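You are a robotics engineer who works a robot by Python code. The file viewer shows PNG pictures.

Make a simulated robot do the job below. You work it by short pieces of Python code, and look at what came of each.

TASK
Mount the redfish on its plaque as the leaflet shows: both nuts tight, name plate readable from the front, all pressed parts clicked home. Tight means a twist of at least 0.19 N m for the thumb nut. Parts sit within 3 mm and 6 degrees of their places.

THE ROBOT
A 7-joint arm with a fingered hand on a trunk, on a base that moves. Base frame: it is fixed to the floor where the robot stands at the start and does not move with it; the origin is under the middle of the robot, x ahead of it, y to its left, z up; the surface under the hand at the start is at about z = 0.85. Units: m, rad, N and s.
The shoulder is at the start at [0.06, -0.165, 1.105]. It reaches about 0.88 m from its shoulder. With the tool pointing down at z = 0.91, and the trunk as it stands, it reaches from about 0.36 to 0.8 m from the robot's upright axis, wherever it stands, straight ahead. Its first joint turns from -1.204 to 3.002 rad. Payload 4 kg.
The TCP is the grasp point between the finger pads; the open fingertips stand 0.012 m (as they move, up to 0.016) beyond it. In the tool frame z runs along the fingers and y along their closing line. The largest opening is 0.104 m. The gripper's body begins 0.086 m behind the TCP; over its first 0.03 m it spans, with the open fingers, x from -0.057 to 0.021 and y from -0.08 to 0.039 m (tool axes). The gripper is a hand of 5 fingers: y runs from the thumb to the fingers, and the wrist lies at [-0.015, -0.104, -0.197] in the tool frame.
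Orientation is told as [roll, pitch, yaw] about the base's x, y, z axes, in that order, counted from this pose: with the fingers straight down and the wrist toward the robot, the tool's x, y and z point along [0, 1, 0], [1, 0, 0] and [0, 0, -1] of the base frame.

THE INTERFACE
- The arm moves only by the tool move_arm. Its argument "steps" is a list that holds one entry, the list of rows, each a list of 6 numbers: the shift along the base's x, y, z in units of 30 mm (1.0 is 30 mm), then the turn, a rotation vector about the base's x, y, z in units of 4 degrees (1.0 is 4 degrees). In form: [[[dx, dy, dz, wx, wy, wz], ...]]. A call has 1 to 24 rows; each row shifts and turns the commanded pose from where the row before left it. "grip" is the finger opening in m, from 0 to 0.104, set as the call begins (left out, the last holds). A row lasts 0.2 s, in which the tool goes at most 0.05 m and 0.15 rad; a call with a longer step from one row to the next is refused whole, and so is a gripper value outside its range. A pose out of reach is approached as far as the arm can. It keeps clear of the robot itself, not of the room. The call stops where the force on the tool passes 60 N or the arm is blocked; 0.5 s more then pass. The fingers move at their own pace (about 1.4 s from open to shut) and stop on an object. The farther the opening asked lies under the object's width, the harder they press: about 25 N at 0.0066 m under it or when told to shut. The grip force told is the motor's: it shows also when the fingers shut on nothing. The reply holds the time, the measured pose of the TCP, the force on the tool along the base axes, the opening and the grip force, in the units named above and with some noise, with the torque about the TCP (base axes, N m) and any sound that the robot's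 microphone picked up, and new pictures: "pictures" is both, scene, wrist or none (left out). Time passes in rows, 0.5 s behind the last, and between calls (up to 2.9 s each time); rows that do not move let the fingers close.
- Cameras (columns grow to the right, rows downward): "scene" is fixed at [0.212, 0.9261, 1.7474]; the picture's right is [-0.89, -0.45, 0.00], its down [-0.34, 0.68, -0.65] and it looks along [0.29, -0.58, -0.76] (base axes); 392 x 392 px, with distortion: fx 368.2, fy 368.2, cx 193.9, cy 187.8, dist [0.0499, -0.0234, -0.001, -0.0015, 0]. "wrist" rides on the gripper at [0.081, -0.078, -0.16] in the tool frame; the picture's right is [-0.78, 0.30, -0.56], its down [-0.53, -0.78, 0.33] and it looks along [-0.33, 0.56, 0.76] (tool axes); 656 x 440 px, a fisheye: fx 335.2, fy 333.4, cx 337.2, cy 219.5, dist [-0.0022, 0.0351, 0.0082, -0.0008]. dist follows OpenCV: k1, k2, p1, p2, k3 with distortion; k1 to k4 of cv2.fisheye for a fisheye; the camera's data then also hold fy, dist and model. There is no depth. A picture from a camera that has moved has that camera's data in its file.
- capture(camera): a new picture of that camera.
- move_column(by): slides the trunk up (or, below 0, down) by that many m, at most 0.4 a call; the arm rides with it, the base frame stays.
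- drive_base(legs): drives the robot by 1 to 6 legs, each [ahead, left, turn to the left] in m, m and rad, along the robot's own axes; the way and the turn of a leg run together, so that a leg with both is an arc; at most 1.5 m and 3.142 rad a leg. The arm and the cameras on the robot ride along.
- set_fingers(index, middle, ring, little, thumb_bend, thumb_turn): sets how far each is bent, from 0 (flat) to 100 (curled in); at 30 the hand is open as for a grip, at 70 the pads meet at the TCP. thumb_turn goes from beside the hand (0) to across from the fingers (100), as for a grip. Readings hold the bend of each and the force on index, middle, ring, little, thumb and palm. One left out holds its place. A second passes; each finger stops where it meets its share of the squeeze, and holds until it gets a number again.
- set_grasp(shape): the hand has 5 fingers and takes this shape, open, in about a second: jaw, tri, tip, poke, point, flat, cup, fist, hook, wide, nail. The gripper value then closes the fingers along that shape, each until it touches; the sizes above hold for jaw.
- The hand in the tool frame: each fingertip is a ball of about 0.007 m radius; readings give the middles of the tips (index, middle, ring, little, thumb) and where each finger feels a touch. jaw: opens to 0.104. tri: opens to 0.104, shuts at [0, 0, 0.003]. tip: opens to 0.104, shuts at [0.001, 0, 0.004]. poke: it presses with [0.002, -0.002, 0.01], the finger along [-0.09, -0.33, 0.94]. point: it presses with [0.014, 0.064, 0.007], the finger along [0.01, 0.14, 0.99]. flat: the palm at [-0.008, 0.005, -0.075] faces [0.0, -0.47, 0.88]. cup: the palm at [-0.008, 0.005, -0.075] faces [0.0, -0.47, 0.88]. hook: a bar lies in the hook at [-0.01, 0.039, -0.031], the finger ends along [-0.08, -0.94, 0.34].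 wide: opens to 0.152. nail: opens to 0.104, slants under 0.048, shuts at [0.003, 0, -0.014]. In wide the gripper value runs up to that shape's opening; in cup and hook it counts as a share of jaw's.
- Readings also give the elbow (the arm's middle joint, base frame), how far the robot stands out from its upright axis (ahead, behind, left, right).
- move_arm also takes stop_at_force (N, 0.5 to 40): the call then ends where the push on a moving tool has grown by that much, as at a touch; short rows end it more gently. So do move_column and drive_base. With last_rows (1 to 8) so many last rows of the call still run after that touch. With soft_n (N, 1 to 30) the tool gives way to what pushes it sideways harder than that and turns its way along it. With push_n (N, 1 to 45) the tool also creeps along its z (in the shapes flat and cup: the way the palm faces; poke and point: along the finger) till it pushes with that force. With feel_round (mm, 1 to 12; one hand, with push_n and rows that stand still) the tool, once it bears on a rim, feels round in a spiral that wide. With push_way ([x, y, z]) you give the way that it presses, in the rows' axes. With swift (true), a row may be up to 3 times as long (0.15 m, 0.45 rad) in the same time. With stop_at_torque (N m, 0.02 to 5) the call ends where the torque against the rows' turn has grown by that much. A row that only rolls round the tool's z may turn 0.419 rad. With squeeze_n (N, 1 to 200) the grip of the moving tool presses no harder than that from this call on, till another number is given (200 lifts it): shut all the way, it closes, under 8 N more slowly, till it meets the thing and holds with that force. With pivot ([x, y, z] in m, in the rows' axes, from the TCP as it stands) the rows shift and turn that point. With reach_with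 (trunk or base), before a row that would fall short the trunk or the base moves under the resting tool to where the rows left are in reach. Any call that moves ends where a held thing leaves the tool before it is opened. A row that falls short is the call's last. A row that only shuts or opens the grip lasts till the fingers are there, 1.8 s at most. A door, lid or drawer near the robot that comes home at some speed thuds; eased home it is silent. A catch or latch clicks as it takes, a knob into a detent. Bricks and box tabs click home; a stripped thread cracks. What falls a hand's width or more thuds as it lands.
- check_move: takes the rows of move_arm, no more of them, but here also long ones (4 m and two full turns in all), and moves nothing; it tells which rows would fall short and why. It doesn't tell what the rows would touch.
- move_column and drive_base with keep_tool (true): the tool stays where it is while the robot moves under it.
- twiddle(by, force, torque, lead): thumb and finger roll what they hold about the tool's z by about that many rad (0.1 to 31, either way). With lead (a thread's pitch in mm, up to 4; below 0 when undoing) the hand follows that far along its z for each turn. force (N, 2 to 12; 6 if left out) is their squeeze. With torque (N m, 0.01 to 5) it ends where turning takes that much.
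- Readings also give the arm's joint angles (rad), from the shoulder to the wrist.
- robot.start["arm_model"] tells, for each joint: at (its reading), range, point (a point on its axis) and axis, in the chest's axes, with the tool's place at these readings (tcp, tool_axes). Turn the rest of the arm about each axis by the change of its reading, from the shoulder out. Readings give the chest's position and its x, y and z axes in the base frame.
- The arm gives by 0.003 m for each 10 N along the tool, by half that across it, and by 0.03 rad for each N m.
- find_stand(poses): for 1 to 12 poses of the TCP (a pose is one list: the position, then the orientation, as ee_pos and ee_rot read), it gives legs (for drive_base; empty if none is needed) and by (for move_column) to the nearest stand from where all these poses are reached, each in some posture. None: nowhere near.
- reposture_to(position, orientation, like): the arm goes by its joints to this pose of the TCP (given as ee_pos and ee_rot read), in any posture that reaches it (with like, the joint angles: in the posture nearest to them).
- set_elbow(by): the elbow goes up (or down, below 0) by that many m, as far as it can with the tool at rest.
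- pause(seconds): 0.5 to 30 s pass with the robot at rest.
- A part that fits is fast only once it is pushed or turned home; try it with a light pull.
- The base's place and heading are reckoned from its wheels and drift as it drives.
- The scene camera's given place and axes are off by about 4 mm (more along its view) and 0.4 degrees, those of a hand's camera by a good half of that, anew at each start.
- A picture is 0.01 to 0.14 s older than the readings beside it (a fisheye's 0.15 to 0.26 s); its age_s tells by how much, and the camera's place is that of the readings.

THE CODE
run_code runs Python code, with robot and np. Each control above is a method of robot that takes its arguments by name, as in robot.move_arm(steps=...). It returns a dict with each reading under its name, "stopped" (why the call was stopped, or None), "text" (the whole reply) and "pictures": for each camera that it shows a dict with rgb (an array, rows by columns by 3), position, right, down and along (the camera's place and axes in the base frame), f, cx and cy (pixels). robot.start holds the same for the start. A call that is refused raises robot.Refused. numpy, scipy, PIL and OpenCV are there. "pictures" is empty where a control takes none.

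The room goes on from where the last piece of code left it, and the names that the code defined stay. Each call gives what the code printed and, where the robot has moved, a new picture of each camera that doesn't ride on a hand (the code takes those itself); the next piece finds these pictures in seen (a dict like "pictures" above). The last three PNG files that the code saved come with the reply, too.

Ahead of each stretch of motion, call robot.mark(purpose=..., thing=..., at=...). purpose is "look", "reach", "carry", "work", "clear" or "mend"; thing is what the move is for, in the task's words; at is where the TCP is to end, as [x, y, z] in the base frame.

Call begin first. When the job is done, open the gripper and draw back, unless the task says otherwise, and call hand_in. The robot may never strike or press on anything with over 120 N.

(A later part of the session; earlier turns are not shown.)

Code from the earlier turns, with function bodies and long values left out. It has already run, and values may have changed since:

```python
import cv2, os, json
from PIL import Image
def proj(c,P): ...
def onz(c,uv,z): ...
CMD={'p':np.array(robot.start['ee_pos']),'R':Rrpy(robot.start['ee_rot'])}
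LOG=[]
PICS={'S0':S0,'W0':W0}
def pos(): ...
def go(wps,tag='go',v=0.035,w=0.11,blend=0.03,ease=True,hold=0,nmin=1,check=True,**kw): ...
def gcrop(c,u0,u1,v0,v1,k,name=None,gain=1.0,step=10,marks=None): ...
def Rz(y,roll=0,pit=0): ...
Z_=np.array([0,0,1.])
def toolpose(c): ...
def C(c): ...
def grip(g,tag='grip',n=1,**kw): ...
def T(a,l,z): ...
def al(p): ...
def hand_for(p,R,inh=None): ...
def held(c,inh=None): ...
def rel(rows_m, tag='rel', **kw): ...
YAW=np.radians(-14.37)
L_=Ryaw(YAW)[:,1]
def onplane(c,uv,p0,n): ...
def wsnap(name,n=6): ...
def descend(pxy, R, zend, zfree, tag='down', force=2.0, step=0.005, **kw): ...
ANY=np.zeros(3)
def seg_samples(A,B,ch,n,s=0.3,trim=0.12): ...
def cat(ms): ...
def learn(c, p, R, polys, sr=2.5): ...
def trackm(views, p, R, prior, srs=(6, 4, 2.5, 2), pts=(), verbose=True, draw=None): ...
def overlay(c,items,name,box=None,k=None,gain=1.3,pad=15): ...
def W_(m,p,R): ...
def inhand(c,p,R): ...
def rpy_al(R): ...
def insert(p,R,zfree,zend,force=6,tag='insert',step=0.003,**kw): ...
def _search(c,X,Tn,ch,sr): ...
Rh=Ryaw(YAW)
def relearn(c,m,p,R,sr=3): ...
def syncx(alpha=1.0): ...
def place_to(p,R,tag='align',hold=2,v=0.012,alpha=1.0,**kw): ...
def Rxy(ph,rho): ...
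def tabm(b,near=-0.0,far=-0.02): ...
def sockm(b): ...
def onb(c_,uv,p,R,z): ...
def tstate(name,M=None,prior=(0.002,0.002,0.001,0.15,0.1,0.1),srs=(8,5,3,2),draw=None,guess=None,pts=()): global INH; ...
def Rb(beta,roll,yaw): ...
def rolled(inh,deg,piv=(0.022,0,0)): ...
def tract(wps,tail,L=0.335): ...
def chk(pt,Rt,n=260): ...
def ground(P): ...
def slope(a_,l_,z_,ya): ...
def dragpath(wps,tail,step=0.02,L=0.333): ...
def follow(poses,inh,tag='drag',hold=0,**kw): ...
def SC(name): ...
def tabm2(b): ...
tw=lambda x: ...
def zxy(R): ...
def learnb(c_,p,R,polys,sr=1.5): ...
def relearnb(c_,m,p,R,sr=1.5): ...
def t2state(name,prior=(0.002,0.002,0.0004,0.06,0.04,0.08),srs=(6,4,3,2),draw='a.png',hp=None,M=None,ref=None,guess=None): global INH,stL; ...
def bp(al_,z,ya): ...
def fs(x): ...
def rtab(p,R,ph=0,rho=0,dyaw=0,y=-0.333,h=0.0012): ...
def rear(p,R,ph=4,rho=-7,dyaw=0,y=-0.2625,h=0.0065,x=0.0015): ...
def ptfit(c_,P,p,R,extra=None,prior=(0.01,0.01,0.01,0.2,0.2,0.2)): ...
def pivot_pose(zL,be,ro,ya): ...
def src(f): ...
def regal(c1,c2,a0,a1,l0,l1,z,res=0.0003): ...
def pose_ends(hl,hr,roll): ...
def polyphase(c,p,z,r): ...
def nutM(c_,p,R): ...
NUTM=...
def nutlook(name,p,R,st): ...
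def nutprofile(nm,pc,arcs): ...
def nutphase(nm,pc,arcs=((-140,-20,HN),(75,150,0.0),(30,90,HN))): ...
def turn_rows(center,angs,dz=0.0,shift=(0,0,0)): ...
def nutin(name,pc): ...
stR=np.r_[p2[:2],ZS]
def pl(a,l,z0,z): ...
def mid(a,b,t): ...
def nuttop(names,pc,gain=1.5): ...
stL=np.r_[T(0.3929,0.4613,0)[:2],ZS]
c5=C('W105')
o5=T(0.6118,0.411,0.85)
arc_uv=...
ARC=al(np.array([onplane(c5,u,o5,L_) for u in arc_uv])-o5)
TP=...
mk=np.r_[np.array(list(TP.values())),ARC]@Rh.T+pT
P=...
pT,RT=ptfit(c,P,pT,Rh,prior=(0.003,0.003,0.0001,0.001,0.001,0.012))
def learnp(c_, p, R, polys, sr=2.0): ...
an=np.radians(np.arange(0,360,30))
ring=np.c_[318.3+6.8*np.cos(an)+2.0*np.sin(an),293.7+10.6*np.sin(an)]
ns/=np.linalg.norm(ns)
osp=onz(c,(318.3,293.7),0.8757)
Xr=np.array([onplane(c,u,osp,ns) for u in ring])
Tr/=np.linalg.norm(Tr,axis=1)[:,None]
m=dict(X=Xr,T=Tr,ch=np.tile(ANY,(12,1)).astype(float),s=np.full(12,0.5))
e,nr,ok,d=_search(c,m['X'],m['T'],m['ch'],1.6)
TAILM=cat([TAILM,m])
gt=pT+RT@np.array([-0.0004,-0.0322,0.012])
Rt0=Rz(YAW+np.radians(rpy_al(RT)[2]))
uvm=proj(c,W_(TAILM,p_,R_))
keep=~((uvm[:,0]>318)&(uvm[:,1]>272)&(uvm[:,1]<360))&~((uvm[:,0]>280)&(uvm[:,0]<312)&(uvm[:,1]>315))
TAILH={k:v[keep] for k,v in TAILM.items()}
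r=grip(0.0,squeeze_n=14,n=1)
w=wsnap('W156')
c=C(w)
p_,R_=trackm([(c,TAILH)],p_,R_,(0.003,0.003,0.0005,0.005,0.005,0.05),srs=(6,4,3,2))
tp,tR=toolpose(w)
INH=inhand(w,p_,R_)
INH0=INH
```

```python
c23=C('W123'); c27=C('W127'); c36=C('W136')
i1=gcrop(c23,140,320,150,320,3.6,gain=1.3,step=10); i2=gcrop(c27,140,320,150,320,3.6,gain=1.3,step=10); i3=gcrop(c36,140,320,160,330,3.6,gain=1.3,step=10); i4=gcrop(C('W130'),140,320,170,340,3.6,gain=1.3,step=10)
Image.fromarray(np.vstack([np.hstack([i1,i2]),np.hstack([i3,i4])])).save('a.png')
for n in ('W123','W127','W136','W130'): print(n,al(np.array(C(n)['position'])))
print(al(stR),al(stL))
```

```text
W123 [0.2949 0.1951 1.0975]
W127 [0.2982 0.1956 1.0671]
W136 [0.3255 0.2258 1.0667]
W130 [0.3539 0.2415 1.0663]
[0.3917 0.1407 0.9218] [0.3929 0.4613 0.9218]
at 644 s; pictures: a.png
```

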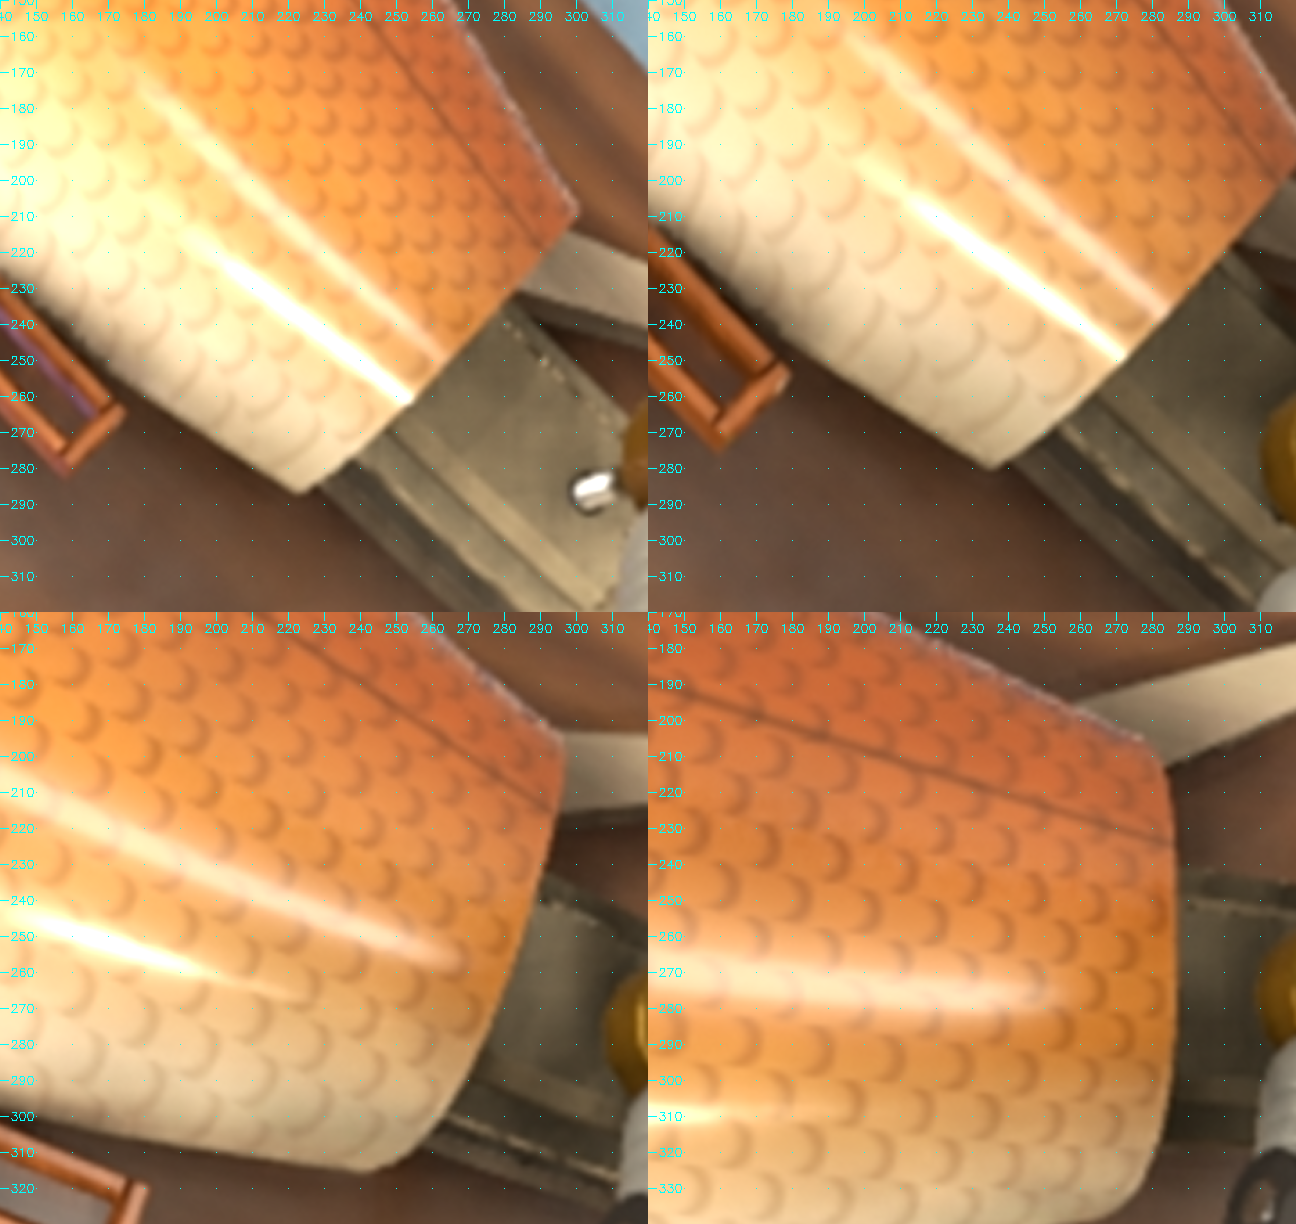

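```python
def studin(nm):
    if nm=='W123': return onz(C(nm),(303.2,286.8),0.9083)
    c_=C(nm); tp_,tR_=toolpose(PICS[nm]); Rn_=tR_@np.array([[0,1,0],[1,0,0],[0,0,-1.]])
    return trackm([(c_,NUTM)],T(0.3915,0.140,0.9083),Rn_,(0.003,0.003,0.0001,0.005,0.005,0.001),srs=(4,3,2,1.5),verbose=False)[0]
SS={n:studin(n) for n in ('W123','W127','W136','W130')}
print('corner',al(onz(c23,(223,287),0.898)-SS['W123']),al(onz(c27,(235.5,280.5),0.898)-SS['W127']))
print('top',al(onz(c23,(275,238),0.932)-SS['W123']),al(onz(c27,(290,231),0.932)-SS['W127']))
for yv in (0.0365,0.0375,0.0385):
  for n,uvs in (('W136',[(246,315),(255,311),(263,301),(272,285),(280,266),(287,246),(294,222),(296.5,205)]),('W130',[(265,338),(276,330),(283,312),(286,290),(287,265),(286.5,240),(284,215)])):
    print(yv,n,(1e3*al(np.array([onplane(C(n),u,SS[n]+yv*L_,L_) for u in uvs])-SS[n]+[0,0,0.9083-0.898])).round(1)[:,[0,2]].tolist())
```

```text
corner [-0.0339  0.0377 -0.0103] [-0.0347  0.0383 -0.0103]
top [-0.0022  0.0375  0.0237] [-0.0097  0.038   0.0237]
0.0365 W136 [[-32.9, 0.5], [-32.1, 13.7], [-27.9, 21.4], [-20.8, 27.7], [-11.8, 31.2], [-1.8, 32.9], [11.6, 33.0], [23.5, 29.2]]
0.0365 W130 [[-33.5, 4.6], [-30.0, 19.1], [-22.0, 27.6], [-12.2, 31.3], [-0.8, 32.8], [11.5, 32.4], [25.3, 29.6]]
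0.0375 W136 [[-33.6, 4.0], [-32.8, 16.9], [-28.7, 24.5], [-21.7, 30.6], [-13.0, 34.1], [-3.1, 35.7], [10.0, 35.7], [21.7, 32.1]]
0.0375 W130 [[-33.6, 7.1], [-30.1, 21.4], [-22.2, 29.7], [-12.6, 33.4], [-1.3, 34.9], [10.7, 34.5], [24.3, 31.7]]
0.0385 W136 [[-34.3, 7.4], [-33.5, 20.1], [-29.5, 27.5], [-22.6, 33.5], [-14.1, 36.9], [-4.4, 38.5], [8.4, 38.5], [19.8, 34.9]]
0.0385 W130 [[-33.6, 9.6], [-30.2, 23.7], [-22.5, 31.9], [-13.0, 35.5], [-1.9, 37.0], [10.0, 36.6], [23.4, 33.9]]
at 644 s; pictures: none, as the robot has not moved
```

```python
s36=SS['W136']; YD=0.0378
DOMER=learnp(c36,s36,Rh,[([(255,311),(263,301),(272,285),(280,266),(287,246),(294,222),(296.5,206)],('y',YD),2),([(150,303),(200,309.5),(238,315)],('z',0.899-0.9083),4),([(141,305.5),(172,317.5)],('z',0.9105-0.9083),4),([(180.5,321),(176,333)],('z',0.9105-0.9083),2),([(230,177),(260,196),(290,215)],('z',0.9355-0.9083),0+2)])
DOMER={k:v[:-4] for k,v in DOMER.items()}
overlay(c36,[W_(DOMER,s36,Rh)],'a.png',box=(130,330,160,350),k=4.5)
stR=T(0.3916,0.1402,0.9083)
placeT=stR+(YD-0.0006)*L_+(0.9007-0.9083)*Z_
pt,Rt_=hand_for(placeT,Rh)
robot.mark(purpose="carry",thing="tail",at=[float(x) for x in pt])
r=rel([(0,0,0.003),(0,0,0.005),(0,0,0.005),(0,0,0)],tag='lift')
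w=wsnap('W157'); c=C(w)
p_,R_=trackm([(c,TAILH)],*held(w,INH0),(0.002,0.002,0.002,0.05,0.05,0.03),srs=(6,4,3,2)); print(al(p_),rpy_al(R_))
overlay(c,[W_(TAILH,p_,R_)],'b.png',box=(210,450,170,430),k=4);
```

```text
lift t=644.8 pos [0.6864, 0.2149, 0.8779] rot [-0.001, -0.002, -0.256] F [0.9, 0.0, -0.7] M [0.02, -0.02, 0.01] w 0.0495 gf 13.4 ff [6.7, 6.9, 0.0, 0.0, 13.6, 0.0] 
   | touch: [[0.0092, 0.0268, 0.0037], [-0.0088, 0.0238, 0.0037], -, -, [0.0007, -0.0319, 0.0038]] | joints allow a turn about the tool's z of: [1.571, -0.524]
  fit [-0.2  0.3  1. ] [ 1.  -0.4  0.1] sd [0.2 0.2 0.6] [0.1 0.7 0.1] n 34/34 med 0.12 p90 0.36
[0.6074 0.4102 0.8653] [ 0.9 -0.2  0.6]
at 645 s; pictures: scene, a.png, b.png
```

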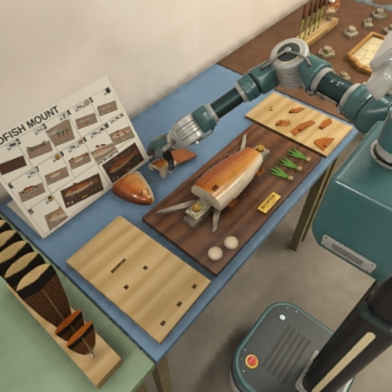

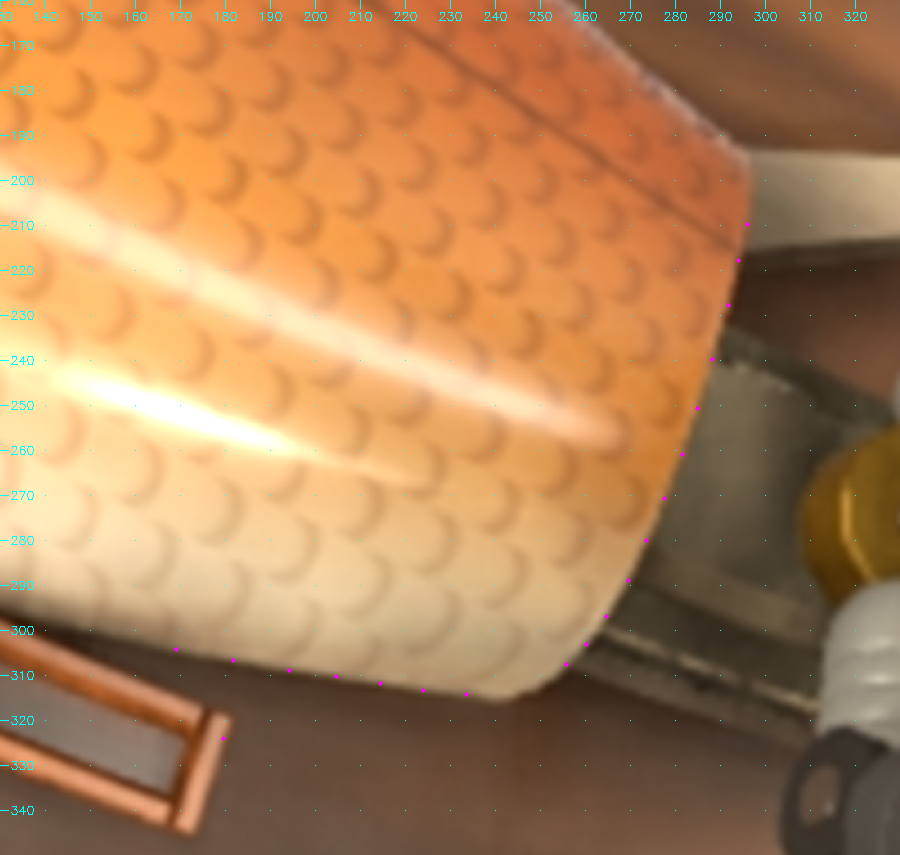

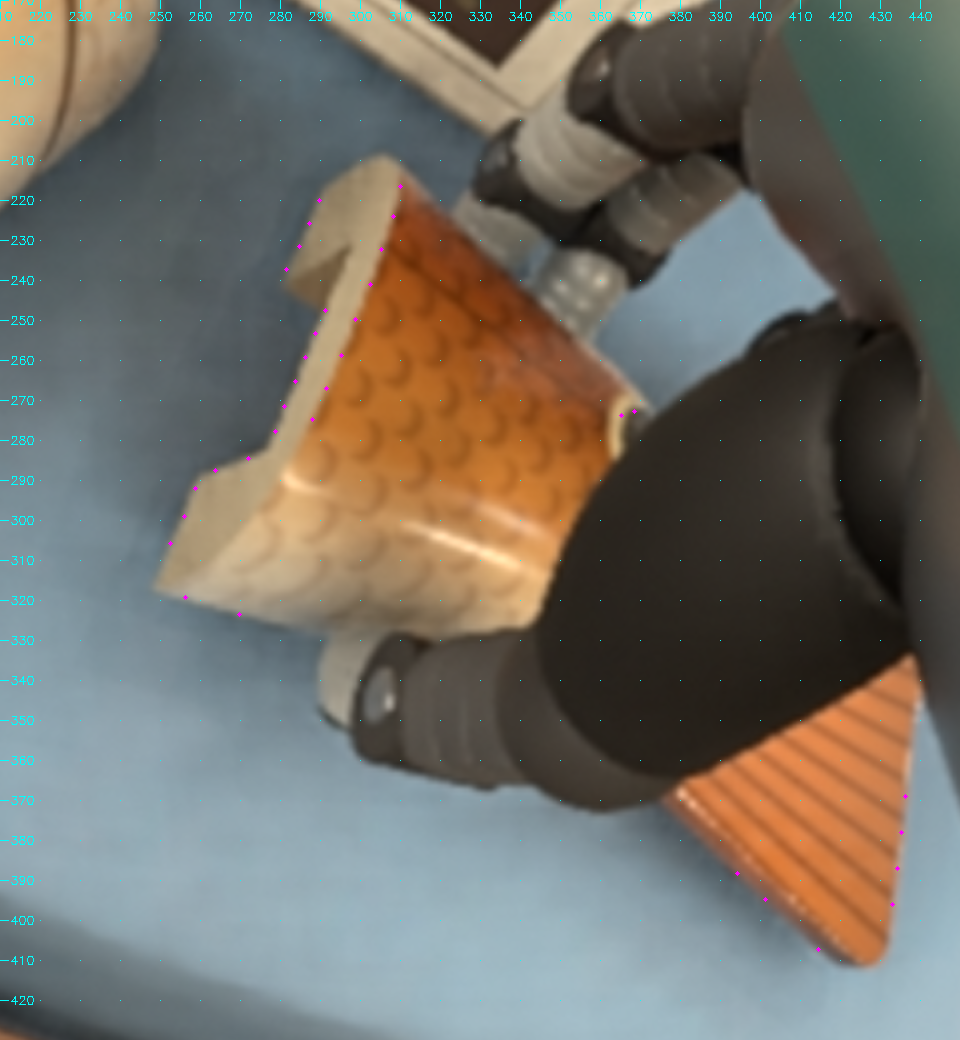

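```python
DOMER=learnp(c36,s36,Rh,[([(255,311),(263,301),(272,285),(280,266),(287,246),(294,222),(296.5,206)],('y',YD),2),([(165,304),(200,309.5),(238,315)],('z',0.899-0.9083),4),([(132,330),(167,344)],('z',0.9105-0.9083),4),([(183,320),(173,344)],('z',0.9105-0.9083),3)])
INH=inhand(w,p_,R_); INH0=INH
pt,Rt_=hand_for(placeT+0.028*Z_-0.005*L_,Rh)
syncx(0.5); p0=CMD['p'].copy()
r=go([(p0+[0,0,0.03],None),(T(0.55,0.24,0.955),Rt_),(pt+T(0.04,-0.01,0.014),Rt_),(pt,Rt_)],tag='carry',v=0.025,blend=0.025,hold=3)
w=wsnap('W158'); c=C(w)
p_,R_=trackm([(c,TAILH)],*held(w,INH0),(0.002,0.002,0.001,0.05,0.03,0.03),srs=(6,4,3,2)); print(al(p_),rpy_al(R_)); INH=inhand(w,p_,R_)
h_,Rd=trackm([(c,DOMER)],stR,Rh,(0.003,0.003,0.0006,0.001,0.001,0.004),srs=(6,4,2.5,2)); print(al(h_),rpy_al(Rd))
print('tail - place',al(p_-(h_+placeT-stR))*1e3)
overlay(c,[W_(TAILH,p_,R_),W_(DOMER,h_,Rd)],'b.png',box=(130,450,160,430),k=3.6);
```

```text
carry t=648.9 pos [0.4194, 0.0372, 0.943] rot [-0.014, 0.002, -0.268] F [-0.1, -0.1, 0.0] M [0.08, -0.03, 0.01] w 0.0495 gf 14.3 ff [7.5, 6.1, 0.0, 0.0, 13.7, 0.1] 
   | mean force: [-0.11, -0.22, -0.74] | touch: [[0.0109, 0.0268, 0.0045], [-0.0084, 0.0239, 0.0035], -, -, [0.001, -0.0318, 0.0046]] | joints allow a turn about the tool's z of: [5.411, -0.524]
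   err [ 2.3 -1.7  1.4] [ 0.12 -0.06 -0.  ]
  fit [-0.2  0.6  1. ] [ 1.4  0.3 -0.2] sd [0.2 0.2 0.5] [0.1 0.6 0.1] n 34/34 med 0.16 p90 0.50
[0.3931 0.1725 0.9314] [ 1.7  0.2 -0.1]
  fit [-1.  -0.5 -0.1] [-0.  0.  0.] sd [0.2 0.1 0.5] [0.1 0.1 0.1] n 26/26 med 0.10 p90 0.30
[0.3906 0.1397 0.9082] [-0.  0.  0.]
tail - place [ 2.4979 -4.4147 30.8481]
at 649 s; pictures: scene, b.png
```

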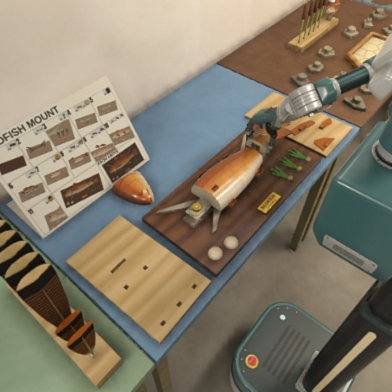

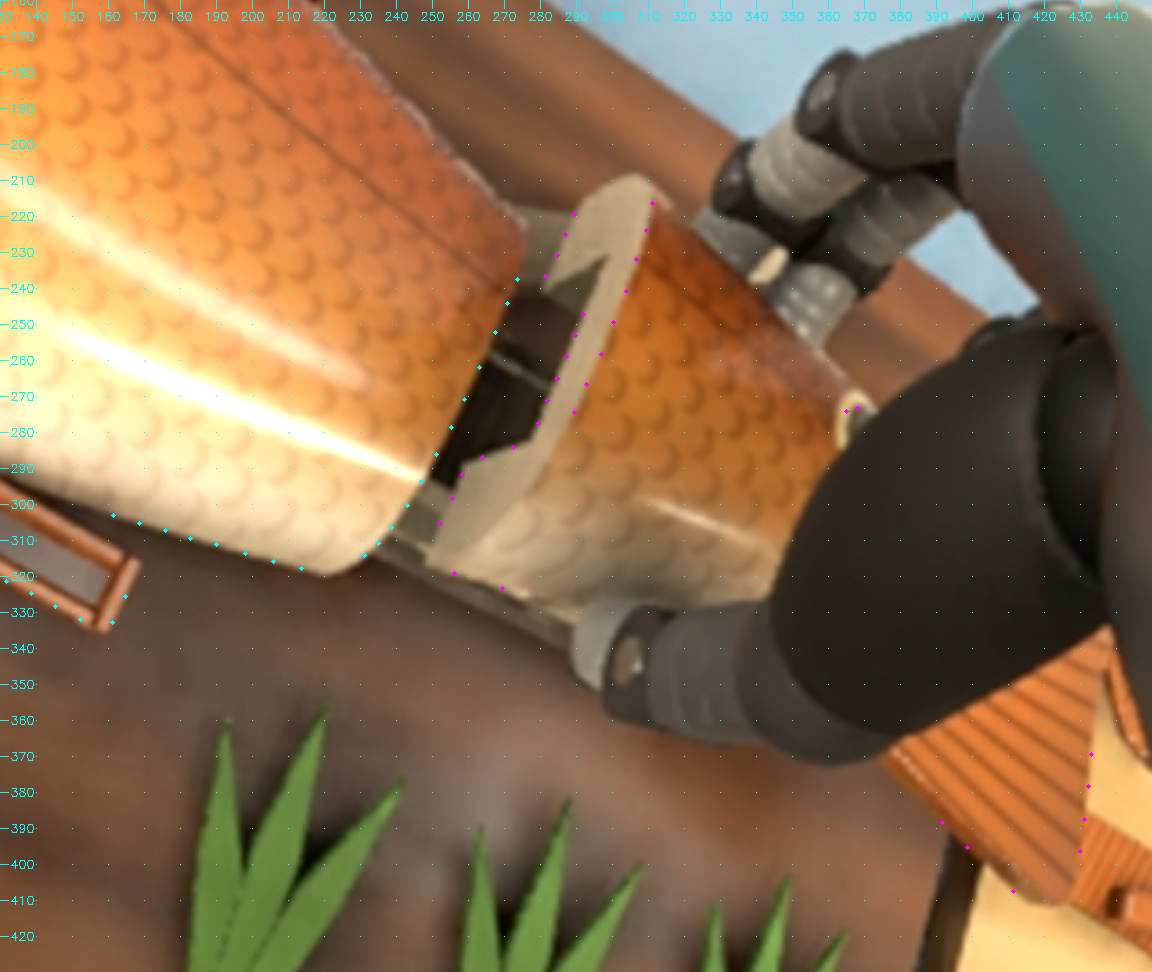

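```python
def tailstate(name):
    global INH,w,c,p_,R_,h_
    w=wsnap(name); c=C(w)
    p_,R_=trackm([(c,TAILH)],*held(w,INH),(0.002,0.002,0.001,0.05,0.03,0.03),srs=(6,4,3,2)); INH=inhand(w,p_,R_)
    h_,Rd=trackm([(c,DOMER)],h_,Rh,(0.003,0.003,0.0006,0.001,0.001,0.003),srs=(4,2.5,2))
    print('tail - place',(al(p_-(h_+placeT-stR))*1e3).round(1),rpy_al(R_),al(h_))
    overlay(c,[W_(TAILH,p_,R_),W_(DOMER,h_,Rd)],'b.png',box=(130,450,160,430),k=3.6)
pl_=h_+placeT-stR
r=place_to(pl_+0.0115*Z_-0.0005*L_,Rb(-0.3,0,0),alpha=0.7,hold=2,v=0.008)
tailstate('W159')
```

```text
align t=650.4 pos [0.4185, 0.0417, 0.9255] rot [-0.048, -0.005, -0.267] F [1.4, -0.7, -0.5] M [0.02, 0.0, 0.01] w 0.0495 gf 14.0 ff [7.6, 6.1, 0.0, 0.1, 13.8, 0.0] 
   | mean force: [-0.36, -0.34, -0.59] | touch: [[0.0103, 0.0271, 0.0038], [-0.0085, 0.0242, 0.0054], -, -, [0.0012, -0.0321, 0.0042]] | joints allow a turn about the tool's z of: [5.411, -0.698]
   err [ 1.2 -1.   0.6] [-0.11 -0.08 -0.1 ]
  fit [0.2 0.5 1.4] [-0.1  2.1  0.6] sd [0.3 0.3 0.6] [0.2 0.7 0.1] n 29/34 med 0.20 p90 0.95
  fit [ 1.4 -1.   0.1] [ 0.   0.  -0.1] sd [0.2 0.2 0.5] [0.1 0.1 0.1] n 22/26 med 0.12 p90 0.51
tail - place [-0.6  0.3 12.7] [-0.5  2.1  0.4] [0.392  0.1386 0.9083]
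at 650 s; pictures: scene, b.png
```

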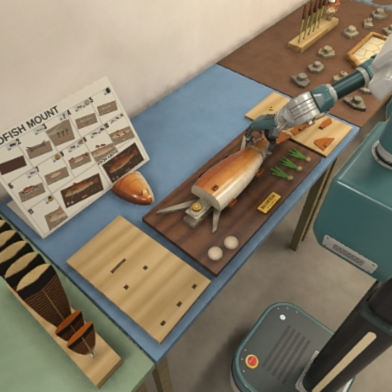

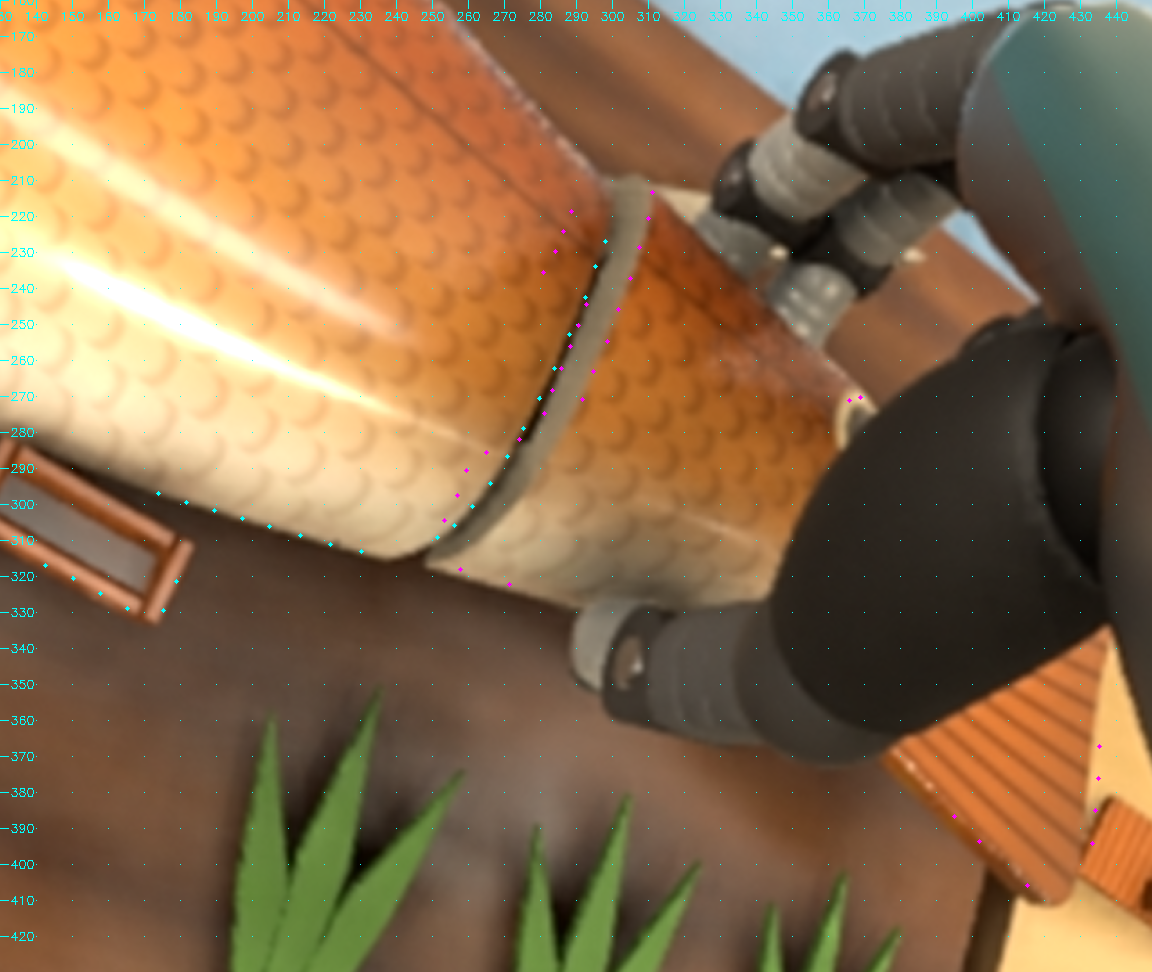

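```python
X=TAILH['X']; vis=~((np.abs(X[:,1])<0.001)&(X[:,2]<0.026))
TAILV={k:v[vis] for k,v in TAILH.items()}; print(vis.sum())
w58=PICS['W158']; p8,R8=trackm([(C(w58),TAILH)],*held(w58,INH0),(0.002,0.002,0.001,0.05,0.03,0.03),srs=(6,4,3,2)); INH=inhand(w58,p8,R8)
TAILV=relearn(C(w58),TAILV,p8,R8,sr=1.5)
def tailstate(name,fresh=True):
    global INH,w,c,p_,R_,h_
    w=wsnap(name) if fresh else PICS[name]; c=C(w)
    p_,R_=trackm([(c,TAILV)],*held(w,INH),(0.001,0.001,0.001,0.03,0.01,0.02),srs=(3,2,1.5)); INH=inhand(w,p_,R_)
    h_,Rd=trackm([(c,DOMER)],h_,Rh,(0.003,0.003,0.0006,0.001,0.001,0.003),srs=(2.5,2,1.5))
    print('tail - place',(al(p_-(h_+placeT-stR))*1e3).round(1),rpy_al(R_),al(h_))
    overlay(c,[W_(TAILV,p_,R_),W_(DOMER,h_,Rd)],'b.png',box=(130,450,160,430),k=3.6)
tailstate('W159',False)
```

```text
19
  fit [-0.2  0.6  1. ] [ 1.4  0.3 -0.2] sd [0.2 0.2 0.5] [0.1 0.6 0.1] n 34/34 med 0.16 p90 0.50
  fit [ 0. -0. -0.] [ 0.  0. -0.] sd [0.3 0.5 0.8] [0.2 0.5 0.2] n 13/17 med 0.14 p90 0.36
  fit [0. 0. 0.] [ 0.   0.  -0.1] sd [0.2 0.2 0.5] [0.1 0.1 0.1] n 22/26 med 0.11 p90 0.31
tail - place [-0.8 -0.3 11.3] [-0.4  0.  -0.1] [0.392  0.1387 0.9083]
at 650 s; pictures: b.png
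```

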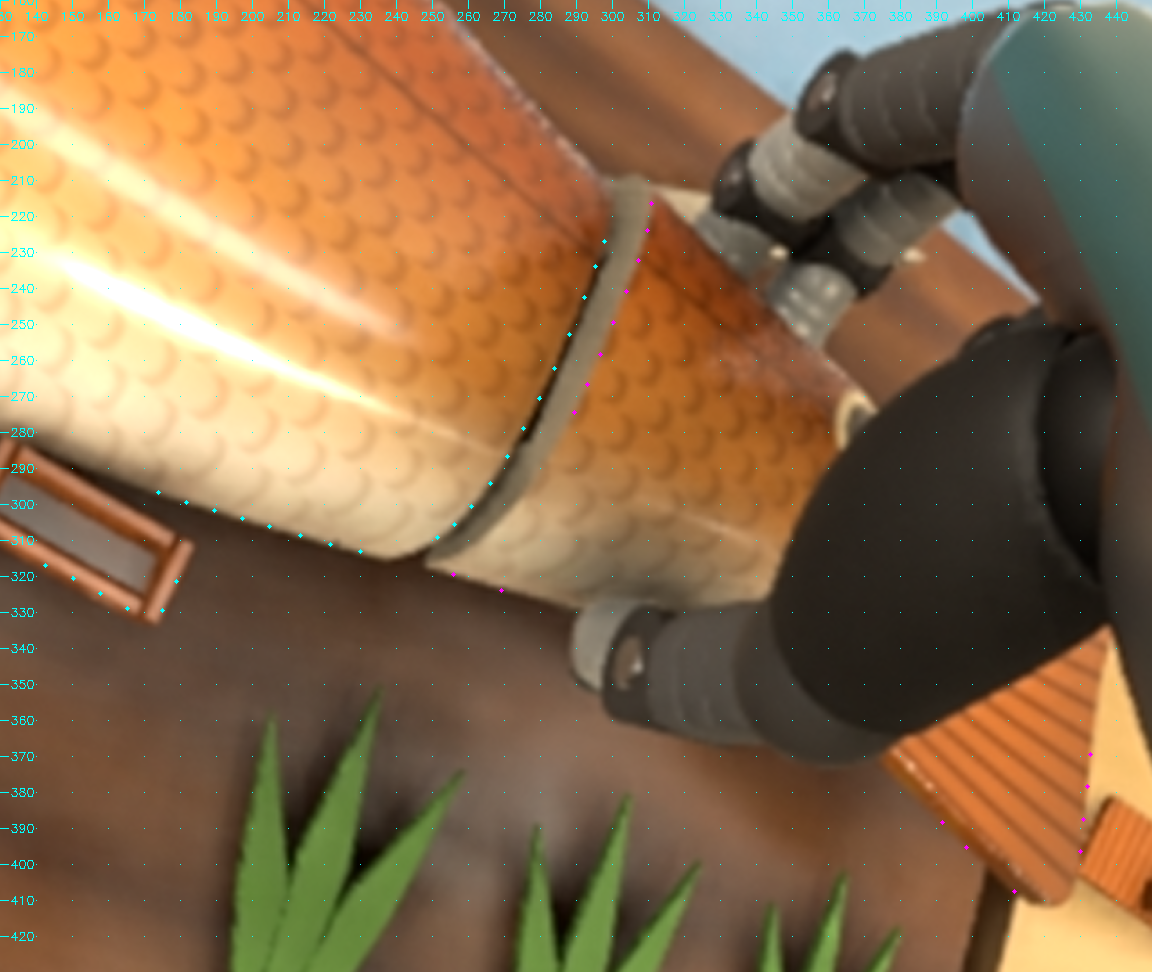

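```python
pl_=h_+placeT-stR
robot.mark(purpose="work",thing="tail",at=[float(x) for x in hand_for(pl_,Rh)[0]])
r=insert(pl_-0.0002*L_,Rb(-0.1,0,0),0.009,-0.007,force=16,step=0.002,squeeze_n=20)
tailstate('W160')
```

```text
insert t=652.9 pos [0.4203, 0.0409, 0.9139] rot [-0.047, -0.004, -0.259] F [-2.6, 0.4, 5.1] M [0.06, 0.06, -0.03] w 0.0474 gf 19.9 ff [9.0, 8.6, 0.0, 0.0, 19.3, 0.1] STOP:stopped in row 9: the force on the tool changed by as much as was asked; the commanded pose now lies on the row's line, as far along as the tool got
   | touch: [[0.0086, 0.0259, 0.0037], [-0.0079, 0.0232, 0.0041], -, -, [0.0008, -0.0332, 0.0033]] | joints allow a turn about the tool's z of: [5.411, -0.698] | stopped in row 9: the force on the tool changed by as much as was asked; the commanded pose now lies on the row's line, as far along as the tool got
  fit [-0.4  0.9 -0.8] [-0.5 -0.1 -0.5] sd [0.3 0.5 0.8] [0.2 0.5 0.2] n 16/17 med 0.15 p90 0.37
  fit [-0.1  0.4 -0.2] [-0.   0.  -0.1] sd [0.1 0.2 0.4] [0.1 0.1 0.1] n 26/26 med 0.12 p90 0.35
tail - place [ 1.   0.7 -0.1] [-0.8 -0.3 -0.1] [0.3919 0.1391 0.9081]
at 653 s; pictures: scene, b.png
```

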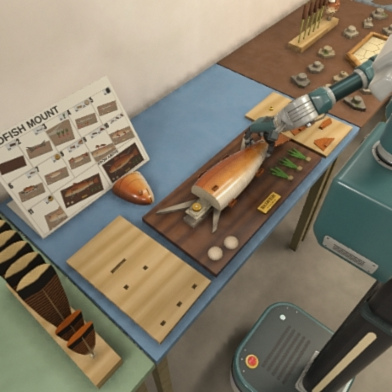

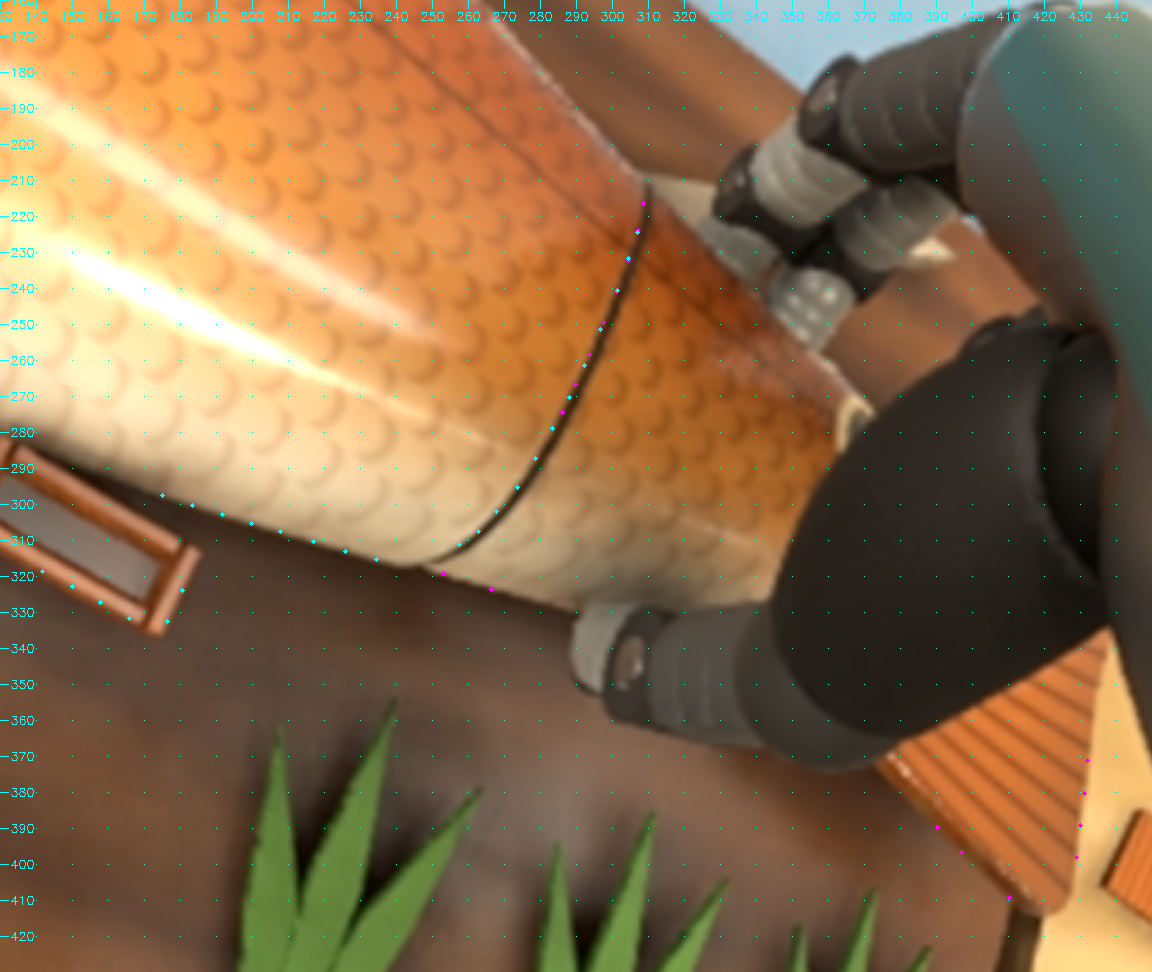

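```python
print(r['text'])
for tag,r_ in LOG:
    if 'heard' in r_.get('text',''): print(tag,r_['t'],r_['ft_force'],[l for l in r_['text'].split('\n') if 'heard' in l])
gcrop(c,230,330,200,330,8,'a.png',gain=1.4);
```

```text
t: 652.9
ee_pos: [0.4203, 0.0409, 0.9139]
ee_rot: [-0.047, -0.004, -0.259]
ft_force: [-2.6, 0.4, 5.1]
moment: [0.06, 0.06, -0.03]
gripper_width: 0.0474
finger_force: 19.9
shape: tri
bend: [52.0, 55.0, 100.0, 100.0, 51.0, 100.0]
finger forces: [9.0, 8.6, 0.0, 0.0, 19.3, 0.1]
fingertips: [[0.0086, 0.0309, 0.0039], [-0.0091, 0.0268, 0.0034], [-0.0247, -0.0047, -0.0649], [-0.0371, -0.0049, -0.0702], [-0.0004, -0.037, 0.0035]]
touch: [[0.0086, 0.0259, 0.0037], [-0.0079, 0.0232, 0.0041], -, -, [0.0008, -0.0332, 0.0033]]
joint angles: [1.726, 1.314, -2.187, 2.33, -2.574, 1.026, -1.768]
elbow: [0.0991, -0.1354, 1.2287]
joints allow a turn about the tool's z of: [5.411, -0.698]
trunk travel left (down, up): [-0.721, 0.189]
robot x, y, heading: [0.0592, 0.3798, -0.244]
stands out: [0.494, 0.24, 0.24, 0.566]
chest position: [0.0602, 0.3738, 1.227]
chest axes: [[0.9701, -0.2429, -0.0008], [0.2429, 0.97, 0.0031], [0.0, -0.0032, 1.0]]
stopped in row 9: the force on the tool changed by as much as was asked; the commanded pose now lies on the row's line, as far along as the tool got
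press 95.5 [-4.6, -7.8, 2.8] ['heard: snap']
insert 120.9 [-2.5, 3.3, 16.3] ['heard: snap']
insert 139.8 [-3.1, 2.2, 16.0] ['heard: snap']
press 176.8 [-1.2, -1.0, 5.2] ['heard: snap']
insert 194.4 [-1.5, -0.4, 2.4] ['heard: snap']
insert 211.9 [-1.0, 2.6, 2.5] ['heard: snap']
at 653 s; pictures: a.png
```

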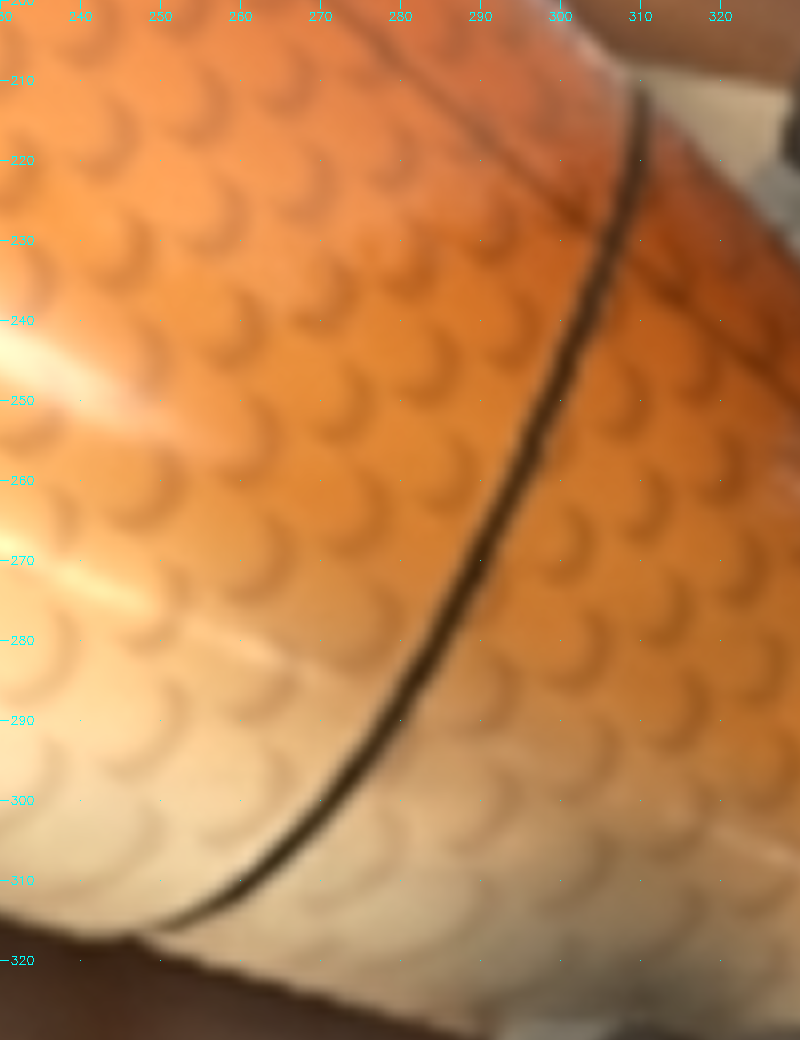

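```python
r=rel([(-0.0002,0,-0.0015)]*7,tag='press',stop_at_force=22,squeeze_n=200)
tailstate('W161')
```

```text
press t=654.6 pos [0.4195, 0.0418, 0.9117] rot [-0.044, -0.012, -0.256] F [1.2, -0.1, 22.3] M [0.09, 0.22, -0.08] w 0.0458 gf 24.6 ff [13.9, 13.9, 0.0, 0.1, 26.4, 0.0] 
   | touch: [[0.0099, 0.0273, 0.0031], [-0.008, 0.0227, 0.0046], -, -, [0.0013, -0.032, 0.0034]] | joints allow a turn about the tool's z of: [5.411, -0.698] | heard: snap
  fit [ 0.6 -0.5  0.2] [-0.1  0.1 -0.1] sd [0.3 0.4 0.8] [0.2 0.5 0.2] n 16/17 med 0.11 p90 0.20
  fit [-0.5 -0.5 -0.2] [ 0.   0.  -0.1] sd [0.1 0.2 0.4] [0.1 0.1 0.1] n 26/26 med 0.13 p90 0.25
tail - place [ 0.9  0.6 -0.3] [-0.8 -0.6 -0.2] [0.3913 0.1386 0.9079]
at 655 s; pictures: scene, b.png
```

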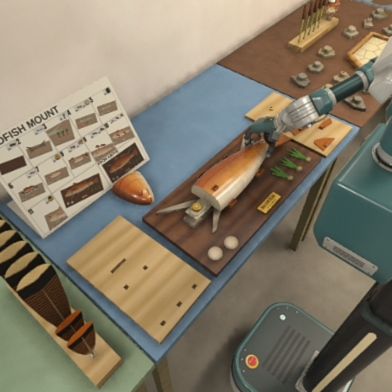

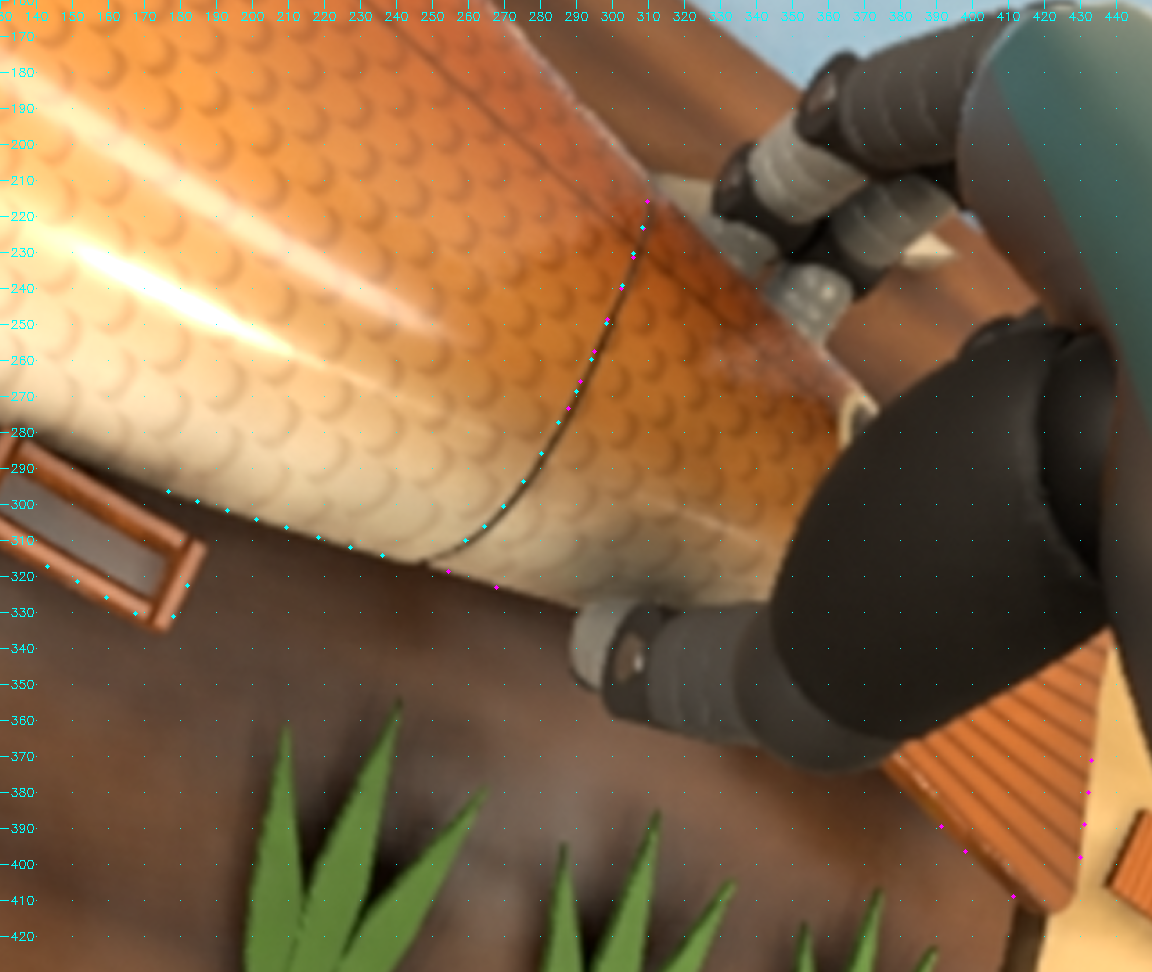

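```python
print(CMD['p'],pos())
dz=pos()[2]-CMD['p'][2]
r=rel([(0,0,(dz+0.0018)/4)]*4+[(0,0,0)]*2,tag='pull')
tailstate('W162')
```

```text
[0.4189 0.0409 0.9034] [0.4195 0.0418 0.9117]
pull t=655.9 pos [0.4184, 0.0427, 0.9141] rot [-0.047, -0.007, -0.257] F [3.7, 1.5, 1.1] M [0.02, 0.06, -0.06] w 0.0456 gf 24.8 ff [13.3, 12.7, 0.0, 0.0, 23.0, 0.0] 
   | mean force: [3.21, 1.28, 2.45] | touch: [[0.0105, 0.0267, 0.0039], [-0.0071, 0.023, 0.0042], -, -, [0.0023, -0.0314, 0.0028]] | joints allow a turn about the tool's z of: [5.411, -0.698]
  fit [ 0.3  0.8 -0.4] [ 0.1 -0.1 -0. ] sd [0.3 0.4 0.8] [0.2 0.5 0.2] n 16/17 med 0.13 p90 0.30
  fit [-0.7  0.7 -0.2] [-0.  0. -0.] sd [0.1 0.2 0.4] [0.1 0.1 0.1] n 26/26 med 0.06 p90 0.30
tail - place [0.7 0.8 0.3] [-0.7 -0.3 -0.2] [0.3906 0.1393 0.9077]
at 656 s; pictures: scene, b.png
```

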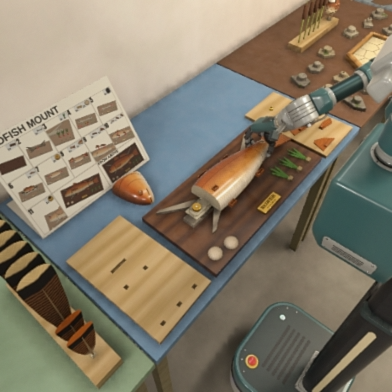

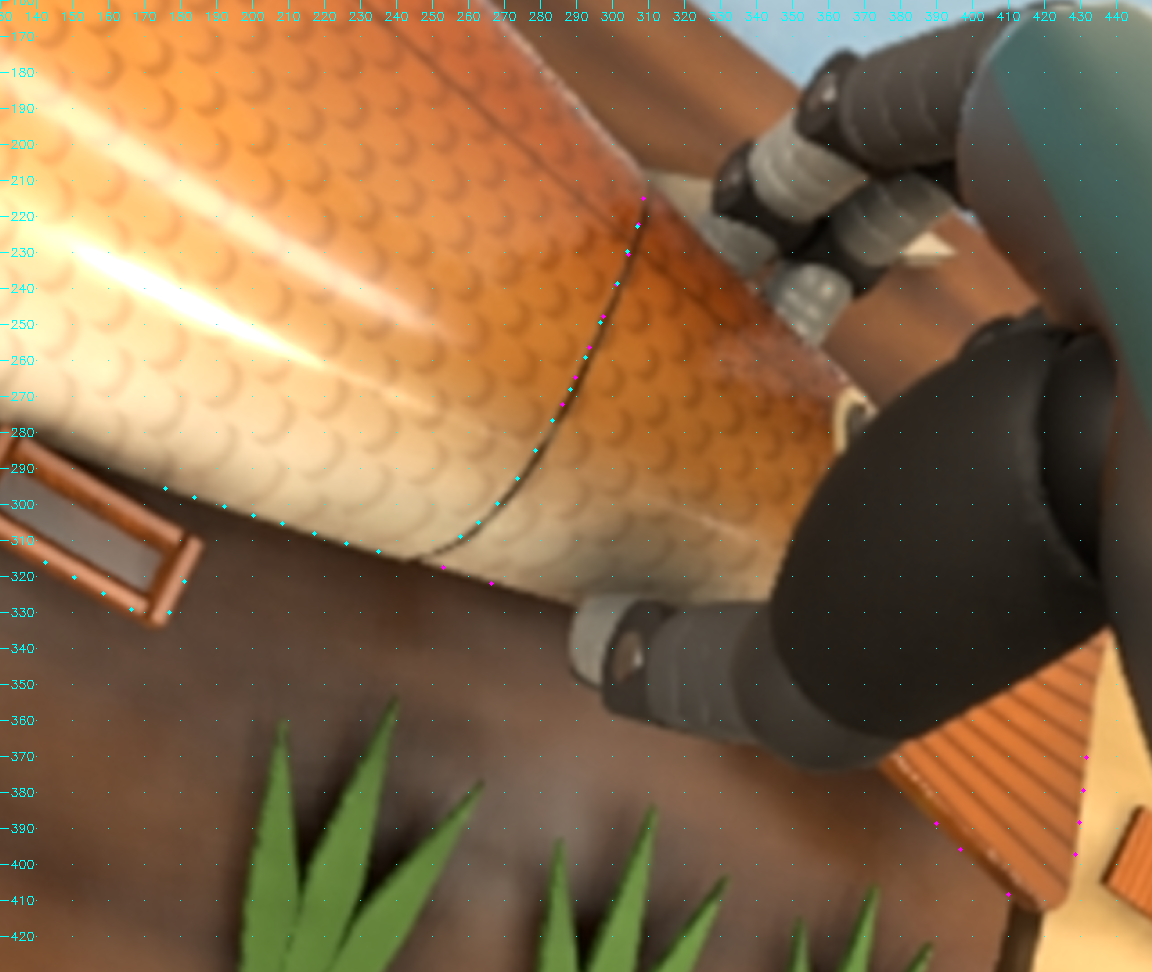

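```python
r=rel([(0.0002,0.0001,0.001)]*2+[(0,0,0)]*2,tag='pull')
tailstate('W163')
ims=[]
for nm in ('W154','W100','W105','W98','W144','W1'):
    c_=C(nm); uv=proj(c_,T(0.60,0.50,0.87)); print(nm,uv,al(np.array(c_['position'])))
    u0,v0=int(np.clip(uv[0]-120,0,416)),int(np.clip(uv[1]-110,0,220)); im=gcrop(c_,u0,u0+240,v0,v0+220,2.2,gain=1.2,step=20); cv2.putText(im,nm,(30,40),0,0.7,(255,0,255),2); ims.append(im)
Image.fromarray(np.vstack([np.hstack(ims[:3]),np.hstack(ims[3:])])).save('a.png')
```

```text
pull t=656.8 pos [0.4182, 0.0427, 0.9144] rot [-0.047, -0.007, -0.258] F [3.5, 0.3, -1.4] M [0.01, 0.0, 0.0] w 0.0451 gf 25.2 ff [12.8, 12.4, 0.1, 0.0, 22.1, 0.1] 
   | mean force: [3.29, 1.18, -1.57] | touch: [[0.0109, 0.027, 0.0044], [-0.0066, 0.0242, 0.0042], -, -, [0.0024, -0.0316, 0.0024]] | joints allow a turn about the tool's z of: [5.411, -0.698]
  fit [ 0.1  0.  -0.3] [ 0.1 -0.   0.1] sd [0.3 0.4 0.8] [0.2 0.5 0.2] n 16/17 med 0.11 p90 0.36
  fit [-0.1 -0.  -0. ] [ 0.   0.  -0.1] sd [0.1 0.2 0.4] [0.1 0.1 0.1] n 26/26 med 0.13 p90 0.29
tail - place [0.7 0.8 0.3] [-0.7 -0.2 -0.2] [0.3905 0.1393 0.9077]
W154 [124.9459 215.4858] [0.5335 0.4578 1.0836]
W100 [567.1969  58.783 ] [0.4191 0.5246 1.1077]
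W105 [599.4487 116.4989] [0.4254 0.5956 1.0778]
W98 [198.7653  15.9603] [0.5406 0.383  1.1166]
W144 [-27.609  409.2048] [0.5044 0.4806 1.0807]
W1 [129.084  310.2879] [0.4952 0.3916 1.18  ]
at 657 s; pictures: scene, b.png, a.png
```

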